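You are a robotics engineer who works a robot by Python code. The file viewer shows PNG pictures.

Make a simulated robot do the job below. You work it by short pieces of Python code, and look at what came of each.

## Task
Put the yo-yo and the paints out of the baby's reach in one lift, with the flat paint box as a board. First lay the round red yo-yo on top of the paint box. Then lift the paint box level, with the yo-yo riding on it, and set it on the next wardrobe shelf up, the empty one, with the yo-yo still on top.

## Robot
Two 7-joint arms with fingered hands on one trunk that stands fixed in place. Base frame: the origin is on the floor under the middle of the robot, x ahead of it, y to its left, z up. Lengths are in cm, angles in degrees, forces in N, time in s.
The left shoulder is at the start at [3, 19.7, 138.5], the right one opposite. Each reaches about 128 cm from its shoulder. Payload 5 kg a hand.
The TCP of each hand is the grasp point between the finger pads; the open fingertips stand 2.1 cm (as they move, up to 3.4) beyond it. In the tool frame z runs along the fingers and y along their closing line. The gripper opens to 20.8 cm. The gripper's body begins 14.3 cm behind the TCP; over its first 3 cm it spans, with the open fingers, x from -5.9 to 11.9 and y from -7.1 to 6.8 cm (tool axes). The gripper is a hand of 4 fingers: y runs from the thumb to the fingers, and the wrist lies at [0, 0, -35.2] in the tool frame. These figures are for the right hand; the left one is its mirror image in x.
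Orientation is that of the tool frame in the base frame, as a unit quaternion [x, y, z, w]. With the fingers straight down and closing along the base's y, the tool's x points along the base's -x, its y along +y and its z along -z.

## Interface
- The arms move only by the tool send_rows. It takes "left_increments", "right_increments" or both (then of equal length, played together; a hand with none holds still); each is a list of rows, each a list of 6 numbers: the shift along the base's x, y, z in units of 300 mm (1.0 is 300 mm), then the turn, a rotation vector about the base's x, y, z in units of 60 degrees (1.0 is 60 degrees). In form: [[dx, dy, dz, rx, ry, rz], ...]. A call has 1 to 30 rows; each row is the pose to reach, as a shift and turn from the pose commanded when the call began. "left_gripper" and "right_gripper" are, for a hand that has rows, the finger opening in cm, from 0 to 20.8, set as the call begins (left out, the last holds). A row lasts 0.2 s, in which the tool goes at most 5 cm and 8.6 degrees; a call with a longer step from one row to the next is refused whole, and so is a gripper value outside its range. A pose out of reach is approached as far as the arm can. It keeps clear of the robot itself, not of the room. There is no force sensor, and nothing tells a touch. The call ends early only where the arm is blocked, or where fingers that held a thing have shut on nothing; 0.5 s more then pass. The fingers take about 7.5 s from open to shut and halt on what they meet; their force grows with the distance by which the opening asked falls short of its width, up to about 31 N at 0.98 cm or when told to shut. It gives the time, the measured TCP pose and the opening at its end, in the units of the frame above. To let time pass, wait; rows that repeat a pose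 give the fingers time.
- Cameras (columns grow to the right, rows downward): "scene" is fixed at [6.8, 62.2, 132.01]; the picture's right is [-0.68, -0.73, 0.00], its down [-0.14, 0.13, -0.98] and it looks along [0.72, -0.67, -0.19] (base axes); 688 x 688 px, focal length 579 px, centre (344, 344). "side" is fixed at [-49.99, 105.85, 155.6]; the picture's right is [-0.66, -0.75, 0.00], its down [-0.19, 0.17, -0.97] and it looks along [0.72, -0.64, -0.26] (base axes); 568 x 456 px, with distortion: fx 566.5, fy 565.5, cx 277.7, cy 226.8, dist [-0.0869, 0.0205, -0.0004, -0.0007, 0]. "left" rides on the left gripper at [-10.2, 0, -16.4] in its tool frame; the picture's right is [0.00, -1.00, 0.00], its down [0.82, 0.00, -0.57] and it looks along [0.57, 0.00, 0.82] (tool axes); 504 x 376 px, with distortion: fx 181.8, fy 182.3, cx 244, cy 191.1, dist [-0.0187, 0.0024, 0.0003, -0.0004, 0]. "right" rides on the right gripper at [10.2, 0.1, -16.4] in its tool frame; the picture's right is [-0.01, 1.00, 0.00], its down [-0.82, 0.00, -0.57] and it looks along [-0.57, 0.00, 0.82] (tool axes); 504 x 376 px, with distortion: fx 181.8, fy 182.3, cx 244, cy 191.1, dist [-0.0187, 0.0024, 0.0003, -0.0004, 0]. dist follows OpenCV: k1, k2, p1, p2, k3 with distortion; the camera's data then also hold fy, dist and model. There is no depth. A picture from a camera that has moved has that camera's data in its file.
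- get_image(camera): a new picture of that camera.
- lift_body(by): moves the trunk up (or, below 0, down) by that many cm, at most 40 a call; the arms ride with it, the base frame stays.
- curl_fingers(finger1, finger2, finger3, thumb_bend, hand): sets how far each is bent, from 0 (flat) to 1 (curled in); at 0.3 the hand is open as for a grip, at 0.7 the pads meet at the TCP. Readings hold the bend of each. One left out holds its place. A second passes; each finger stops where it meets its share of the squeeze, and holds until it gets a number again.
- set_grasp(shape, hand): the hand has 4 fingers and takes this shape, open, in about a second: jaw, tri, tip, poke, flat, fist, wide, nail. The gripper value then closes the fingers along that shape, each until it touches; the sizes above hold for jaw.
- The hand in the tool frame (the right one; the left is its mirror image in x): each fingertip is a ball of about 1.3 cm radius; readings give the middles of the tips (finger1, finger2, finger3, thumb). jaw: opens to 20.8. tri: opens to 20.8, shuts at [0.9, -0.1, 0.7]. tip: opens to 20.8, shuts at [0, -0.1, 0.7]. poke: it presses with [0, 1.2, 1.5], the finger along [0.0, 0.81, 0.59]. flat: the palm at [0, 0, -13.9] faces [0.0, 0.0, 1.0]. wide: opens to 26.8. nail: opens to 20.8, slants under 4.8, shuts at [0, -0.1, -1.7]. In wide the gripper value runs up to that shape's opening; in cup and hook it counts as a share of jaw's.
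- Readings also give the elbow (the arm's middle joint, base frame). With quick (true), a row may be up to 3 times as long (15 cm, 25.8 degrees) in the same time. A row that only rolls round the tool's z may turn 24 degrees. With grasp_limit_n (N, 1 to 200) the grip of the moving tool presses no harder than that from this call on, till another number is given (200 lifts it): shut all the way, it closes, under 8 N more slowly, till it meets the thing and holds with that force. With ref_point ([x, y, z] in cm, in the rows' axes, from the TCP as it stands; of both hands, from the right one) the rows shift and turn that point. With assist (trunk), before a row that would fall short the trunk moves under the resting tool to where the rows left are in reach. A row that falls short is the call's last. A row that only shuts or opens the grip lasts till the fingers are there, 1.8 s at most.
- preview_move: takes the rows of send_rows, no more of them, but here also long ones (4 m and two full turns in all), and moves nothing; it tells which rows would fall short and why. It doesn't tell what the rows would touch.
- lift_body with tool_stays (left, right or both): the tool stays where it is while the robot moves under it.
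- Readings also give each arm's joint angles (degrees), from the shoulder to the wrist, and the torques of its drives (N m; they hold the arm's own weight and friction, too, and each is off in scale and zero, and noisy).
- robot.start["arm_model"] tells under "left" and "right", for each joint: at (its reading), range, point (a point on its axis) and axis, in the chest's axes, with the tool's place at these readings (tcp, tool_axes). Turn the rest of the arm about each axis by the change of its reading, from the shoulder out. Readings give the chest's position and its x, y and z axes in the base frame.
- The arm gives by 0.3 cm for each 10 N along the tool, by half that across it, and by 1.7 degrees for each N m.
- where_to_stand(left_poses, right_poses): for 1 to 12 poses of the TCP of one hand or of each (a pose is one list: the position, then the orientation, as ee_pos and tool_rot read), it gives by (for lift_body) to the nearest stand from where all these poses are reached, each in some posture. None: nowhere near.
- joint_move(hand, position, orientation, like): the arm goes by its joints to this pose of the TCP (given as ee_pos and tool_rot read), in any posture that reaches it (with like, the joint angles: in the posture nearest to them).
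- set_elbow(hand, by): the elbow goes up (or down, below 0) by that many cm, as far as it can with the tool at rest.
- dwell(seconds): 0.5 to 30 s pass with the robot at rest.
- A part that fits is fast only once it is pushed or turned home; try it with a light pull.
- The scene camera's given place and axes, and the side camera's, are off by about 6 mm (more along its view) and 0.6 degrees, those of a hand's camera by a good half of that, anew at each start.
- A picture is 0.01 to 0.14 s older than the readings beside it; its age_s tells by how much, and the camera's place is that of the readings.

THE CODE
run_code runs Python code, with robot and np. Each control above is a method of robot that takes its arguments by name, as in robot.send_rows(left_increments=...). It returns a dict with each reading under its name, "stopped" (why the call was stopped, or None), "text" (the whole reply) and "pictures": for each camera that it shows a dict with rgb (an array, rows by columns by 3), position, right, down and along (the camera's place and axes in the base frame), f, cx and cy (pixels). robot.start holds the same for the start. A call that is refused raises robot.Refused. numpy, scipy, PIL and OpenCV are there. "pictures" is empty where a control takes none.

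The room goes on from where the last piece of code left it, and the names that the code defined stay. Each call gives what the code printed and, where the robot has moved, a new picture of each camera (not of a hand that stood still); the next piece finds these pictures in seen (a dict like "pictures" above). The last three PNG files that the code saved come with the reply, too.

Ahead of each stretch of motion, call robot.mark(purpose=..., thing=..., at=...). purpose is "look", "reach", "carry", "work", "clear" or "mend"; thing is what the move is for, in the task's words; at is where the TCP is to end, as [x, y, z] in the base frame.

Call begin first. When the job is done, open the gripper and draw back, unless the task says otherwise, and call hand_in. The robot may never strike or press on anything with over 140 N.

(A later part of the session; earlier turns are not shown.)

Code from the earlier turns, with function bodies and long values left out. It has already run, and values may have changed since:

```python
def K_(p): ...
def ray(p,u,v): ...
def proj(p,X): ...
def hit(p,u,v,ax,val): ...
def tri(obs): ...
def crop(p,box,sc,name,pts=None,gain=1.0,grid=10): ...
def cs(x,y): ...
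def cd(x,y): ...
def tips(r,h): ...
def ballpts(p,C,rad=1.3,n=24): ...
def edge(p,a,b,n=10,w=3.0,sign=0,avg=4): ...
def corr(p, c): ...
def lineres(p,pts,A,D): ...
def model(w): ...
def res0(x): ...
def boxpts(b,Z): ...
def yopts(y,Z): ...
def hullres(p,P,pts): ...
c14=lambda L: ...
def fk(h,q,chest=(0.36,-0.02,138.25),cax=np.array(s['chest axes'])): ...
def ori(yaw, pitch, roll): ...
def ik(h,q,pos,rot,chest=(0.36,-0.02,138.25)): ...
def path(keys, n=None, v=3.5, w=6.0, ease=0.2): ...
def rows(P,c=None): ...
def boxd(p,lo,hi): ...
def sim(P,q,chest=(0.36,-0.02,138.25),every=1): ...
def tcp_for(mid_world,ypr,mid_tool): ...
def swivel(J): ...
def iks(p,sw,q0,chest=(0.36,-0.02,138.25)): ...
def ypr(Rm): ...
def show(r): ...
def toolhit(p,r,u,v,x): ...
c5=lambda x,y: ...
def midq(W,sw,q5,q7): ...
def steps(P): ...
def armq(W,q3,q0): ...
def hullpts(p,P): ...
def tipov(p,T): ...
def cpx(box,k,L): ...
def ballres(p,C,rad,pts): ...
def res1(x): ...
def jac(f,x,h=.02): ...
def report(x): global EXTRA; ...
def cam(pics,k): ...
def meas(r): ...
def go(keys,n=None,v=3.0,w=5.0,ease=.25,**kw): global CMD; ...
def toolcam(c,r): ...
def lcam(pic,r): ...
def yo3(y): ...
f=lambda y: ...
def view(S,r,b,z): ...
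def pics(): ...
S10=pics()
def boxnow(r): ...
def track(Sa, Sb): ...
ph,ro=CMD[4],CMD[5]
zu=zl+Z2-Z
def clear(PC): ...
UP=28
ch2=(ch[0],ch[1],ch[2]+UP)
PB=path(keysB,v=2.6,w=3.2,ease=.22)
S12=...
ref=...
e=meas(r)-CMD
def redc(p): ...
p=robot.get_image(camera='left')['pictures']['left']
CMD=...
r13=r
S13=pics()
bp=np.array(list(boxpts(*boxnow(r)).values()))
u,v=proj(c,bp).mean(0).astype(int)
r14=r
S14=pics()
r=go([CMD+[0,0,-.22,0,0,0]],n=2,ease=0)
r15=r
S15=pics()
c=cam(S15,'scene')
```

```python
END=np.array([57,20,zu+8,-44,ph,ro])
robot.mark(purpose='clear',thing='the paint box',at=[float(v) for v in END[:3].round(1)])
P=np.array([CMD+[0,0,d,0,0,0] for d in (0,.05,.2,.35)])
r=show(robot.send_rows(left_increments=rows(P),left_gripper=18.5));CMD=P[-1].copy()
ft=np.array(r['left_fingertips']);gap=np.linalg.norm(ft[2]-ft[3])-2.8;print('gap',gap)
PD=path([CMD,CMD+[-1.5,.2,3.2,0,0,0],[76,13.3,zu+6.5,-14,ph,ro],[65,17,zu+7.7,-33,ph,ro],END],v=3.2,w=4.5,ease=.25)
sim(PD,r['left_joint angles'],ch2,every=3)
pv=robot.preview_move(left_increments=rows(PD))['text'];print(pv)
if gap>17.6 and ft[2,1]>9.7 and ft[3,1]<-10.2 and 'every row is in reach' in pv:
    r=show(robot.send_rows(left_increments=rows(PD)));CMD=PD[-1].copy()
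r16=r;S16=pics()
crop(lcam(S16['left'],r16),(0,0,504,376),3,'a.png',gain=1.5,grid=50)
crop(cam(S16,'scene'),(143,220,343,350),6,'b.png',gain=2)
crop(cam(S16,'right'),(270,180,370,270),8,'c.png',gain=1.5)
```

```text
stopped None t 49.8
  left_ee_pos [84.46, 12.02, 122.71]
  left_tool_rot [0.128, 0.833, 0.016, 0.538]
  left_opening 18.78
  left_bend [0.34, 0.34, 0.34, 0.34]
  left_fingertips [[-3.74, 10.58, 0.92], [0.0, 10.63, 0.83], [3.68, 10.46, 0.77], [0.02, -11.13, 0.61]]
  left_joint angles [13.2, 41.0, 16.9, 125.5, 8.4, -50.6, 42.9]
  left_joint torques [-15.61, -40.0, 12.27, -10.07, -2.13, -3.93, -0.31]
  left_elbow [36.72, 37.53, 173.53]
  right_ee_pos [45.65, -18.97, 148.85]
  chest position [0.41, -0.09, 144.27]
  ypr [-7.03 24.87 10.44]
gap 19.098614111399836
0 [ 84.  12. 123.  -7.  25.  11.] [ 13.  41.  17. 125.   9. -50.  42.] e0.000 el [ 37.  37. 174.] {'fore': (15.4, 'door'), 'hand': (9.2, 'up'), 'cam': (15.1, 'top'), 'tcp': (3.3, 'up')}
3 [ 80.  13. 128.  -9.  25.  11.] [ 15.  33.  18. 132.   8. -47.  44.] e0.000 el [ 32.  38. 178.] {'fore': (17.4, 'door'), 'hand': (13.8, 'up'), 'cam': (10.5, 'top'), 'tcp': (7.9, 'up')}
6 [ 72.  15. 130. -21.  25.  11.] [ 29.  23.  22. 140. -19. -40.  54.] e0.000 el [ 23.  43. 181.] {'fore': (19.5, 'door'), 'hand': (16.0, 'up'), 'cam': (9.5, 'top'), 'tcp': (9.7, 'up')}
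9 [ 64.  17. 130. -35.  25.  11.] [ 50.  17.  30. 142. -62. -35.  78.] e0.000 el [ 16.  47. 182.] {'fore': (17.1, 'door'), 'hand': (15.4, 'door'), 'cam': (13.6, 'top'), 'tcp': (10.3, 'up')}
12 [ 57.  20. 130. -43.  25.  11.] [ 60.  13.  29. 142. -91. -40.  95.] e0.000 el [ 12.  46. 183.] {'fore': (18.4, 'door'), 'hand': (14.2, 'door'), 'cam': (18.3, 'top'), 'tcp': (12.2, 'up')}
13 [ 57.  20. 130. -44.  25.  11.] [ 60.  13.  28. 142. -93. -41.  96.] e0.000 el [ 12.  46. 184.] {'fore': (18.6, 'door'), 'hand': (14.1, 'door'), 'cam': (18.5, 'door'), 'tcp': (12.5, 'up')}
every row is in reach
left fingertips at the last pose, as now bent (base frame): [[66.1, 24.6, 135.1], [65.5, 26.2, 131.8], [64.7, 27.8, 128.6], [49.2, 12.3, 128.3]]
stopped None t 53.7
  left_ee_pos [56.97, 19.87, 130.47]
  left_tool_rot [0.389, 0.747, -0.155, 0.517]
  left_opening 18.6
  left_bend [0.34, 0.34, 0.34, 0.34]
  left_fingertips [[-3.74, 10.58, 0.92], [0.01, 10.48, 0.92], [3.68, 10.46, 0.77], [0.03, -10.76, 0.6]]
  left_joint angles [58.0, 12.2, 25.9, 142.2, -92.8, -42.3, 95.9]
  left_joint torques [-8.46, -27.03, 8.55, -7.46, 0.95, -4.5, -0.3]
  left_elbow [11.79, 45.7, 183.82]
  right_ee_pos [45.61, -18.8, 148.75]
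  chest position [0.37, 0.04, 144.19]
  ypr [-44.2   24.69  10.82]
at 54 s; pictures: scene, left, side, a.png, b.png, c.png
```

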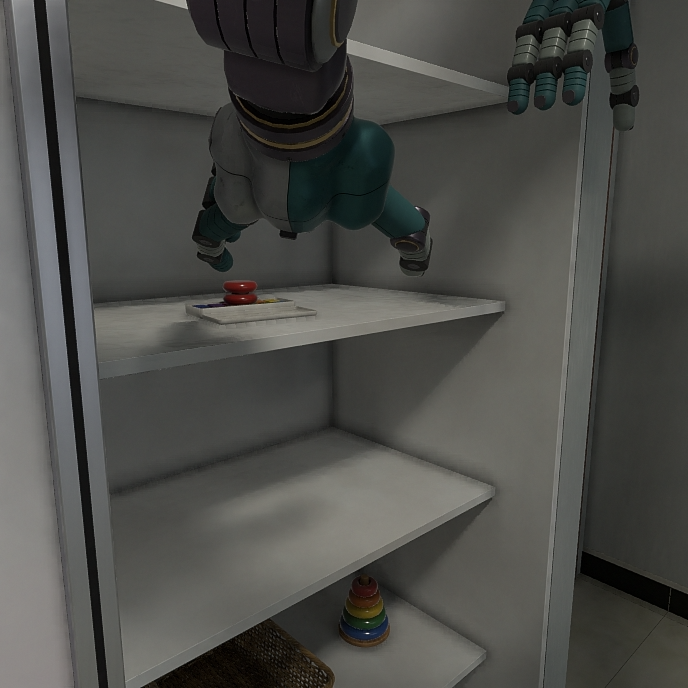

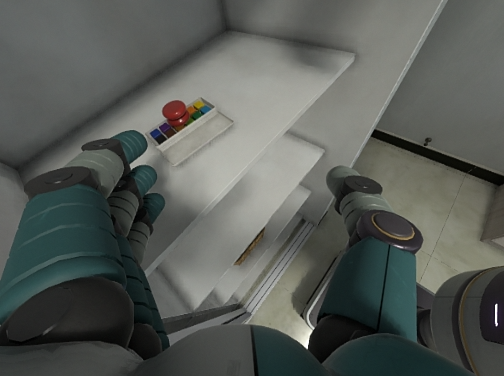

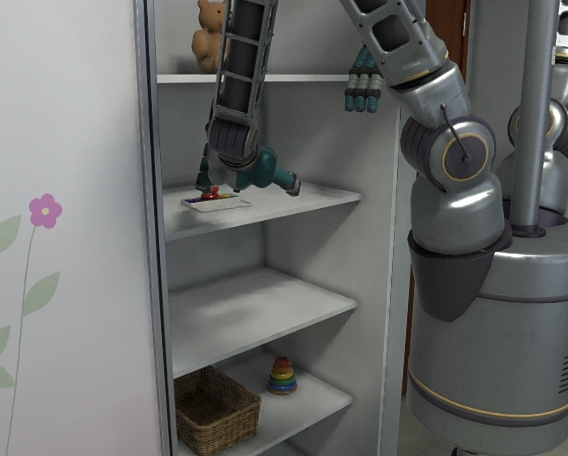

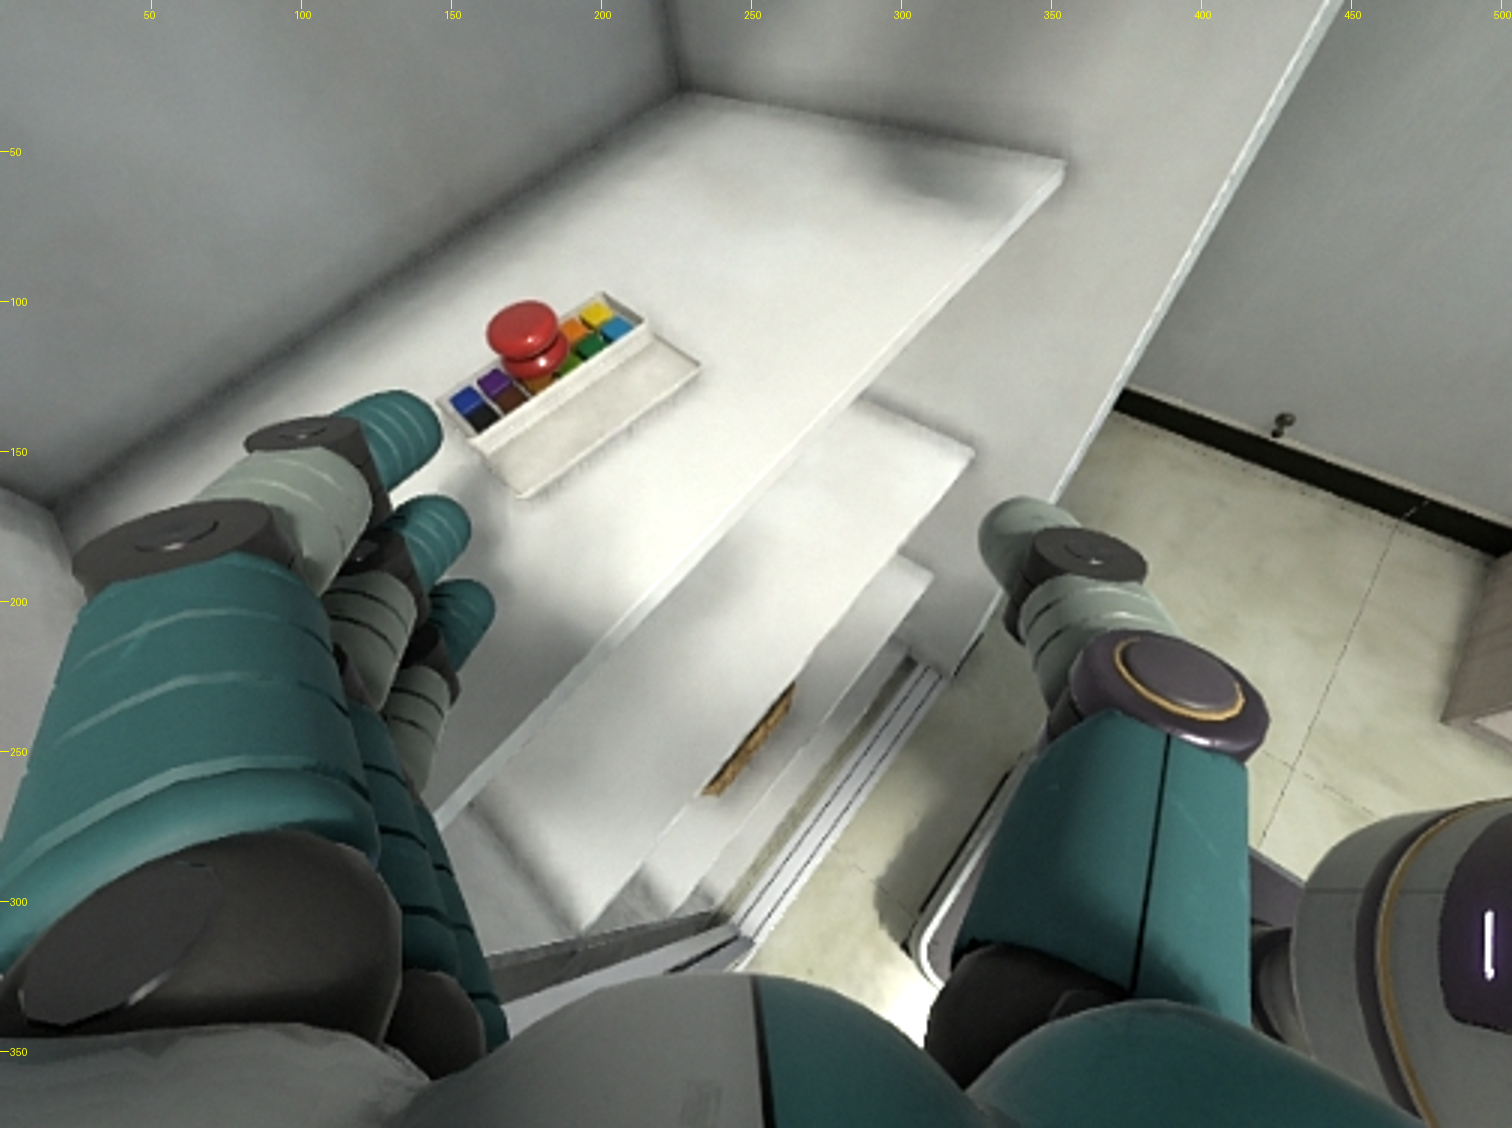

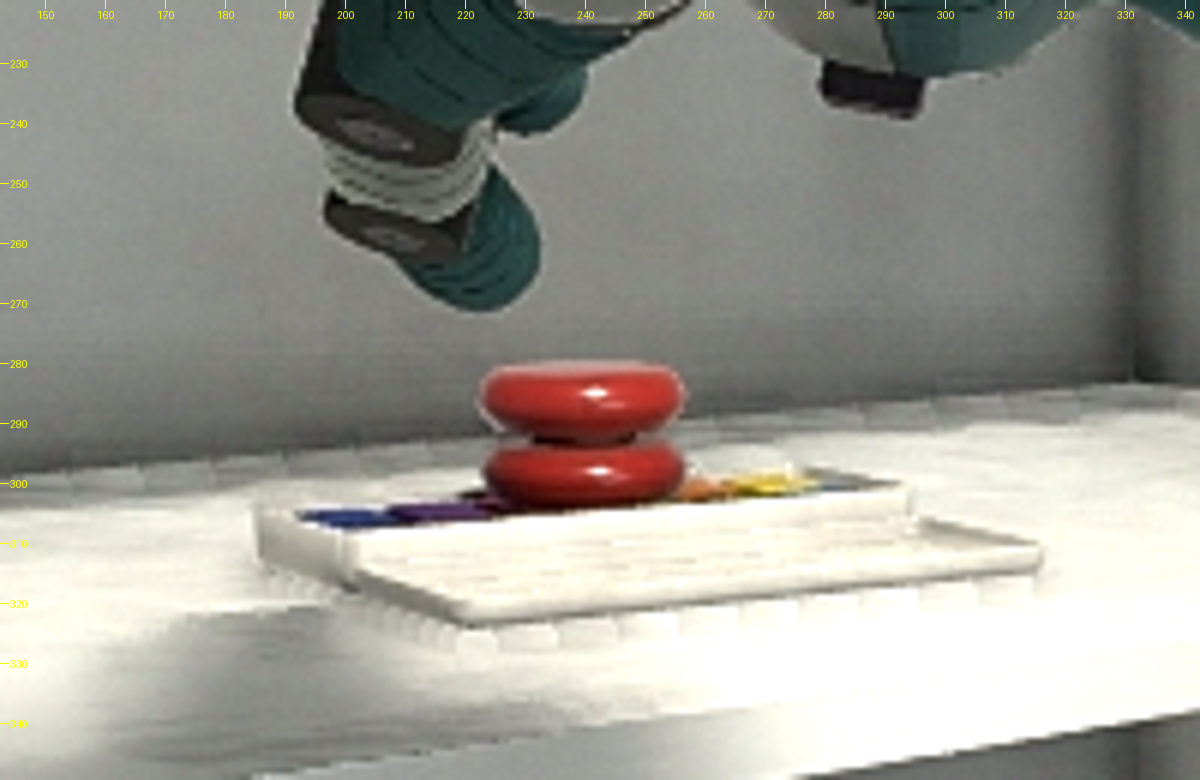

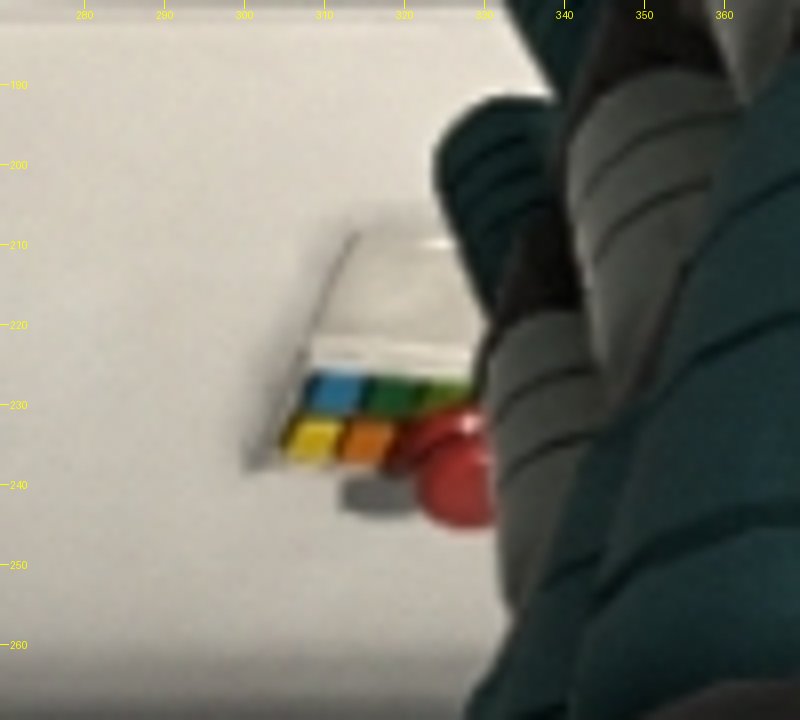

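Request:
hand_in()

```text
Handed in.
```

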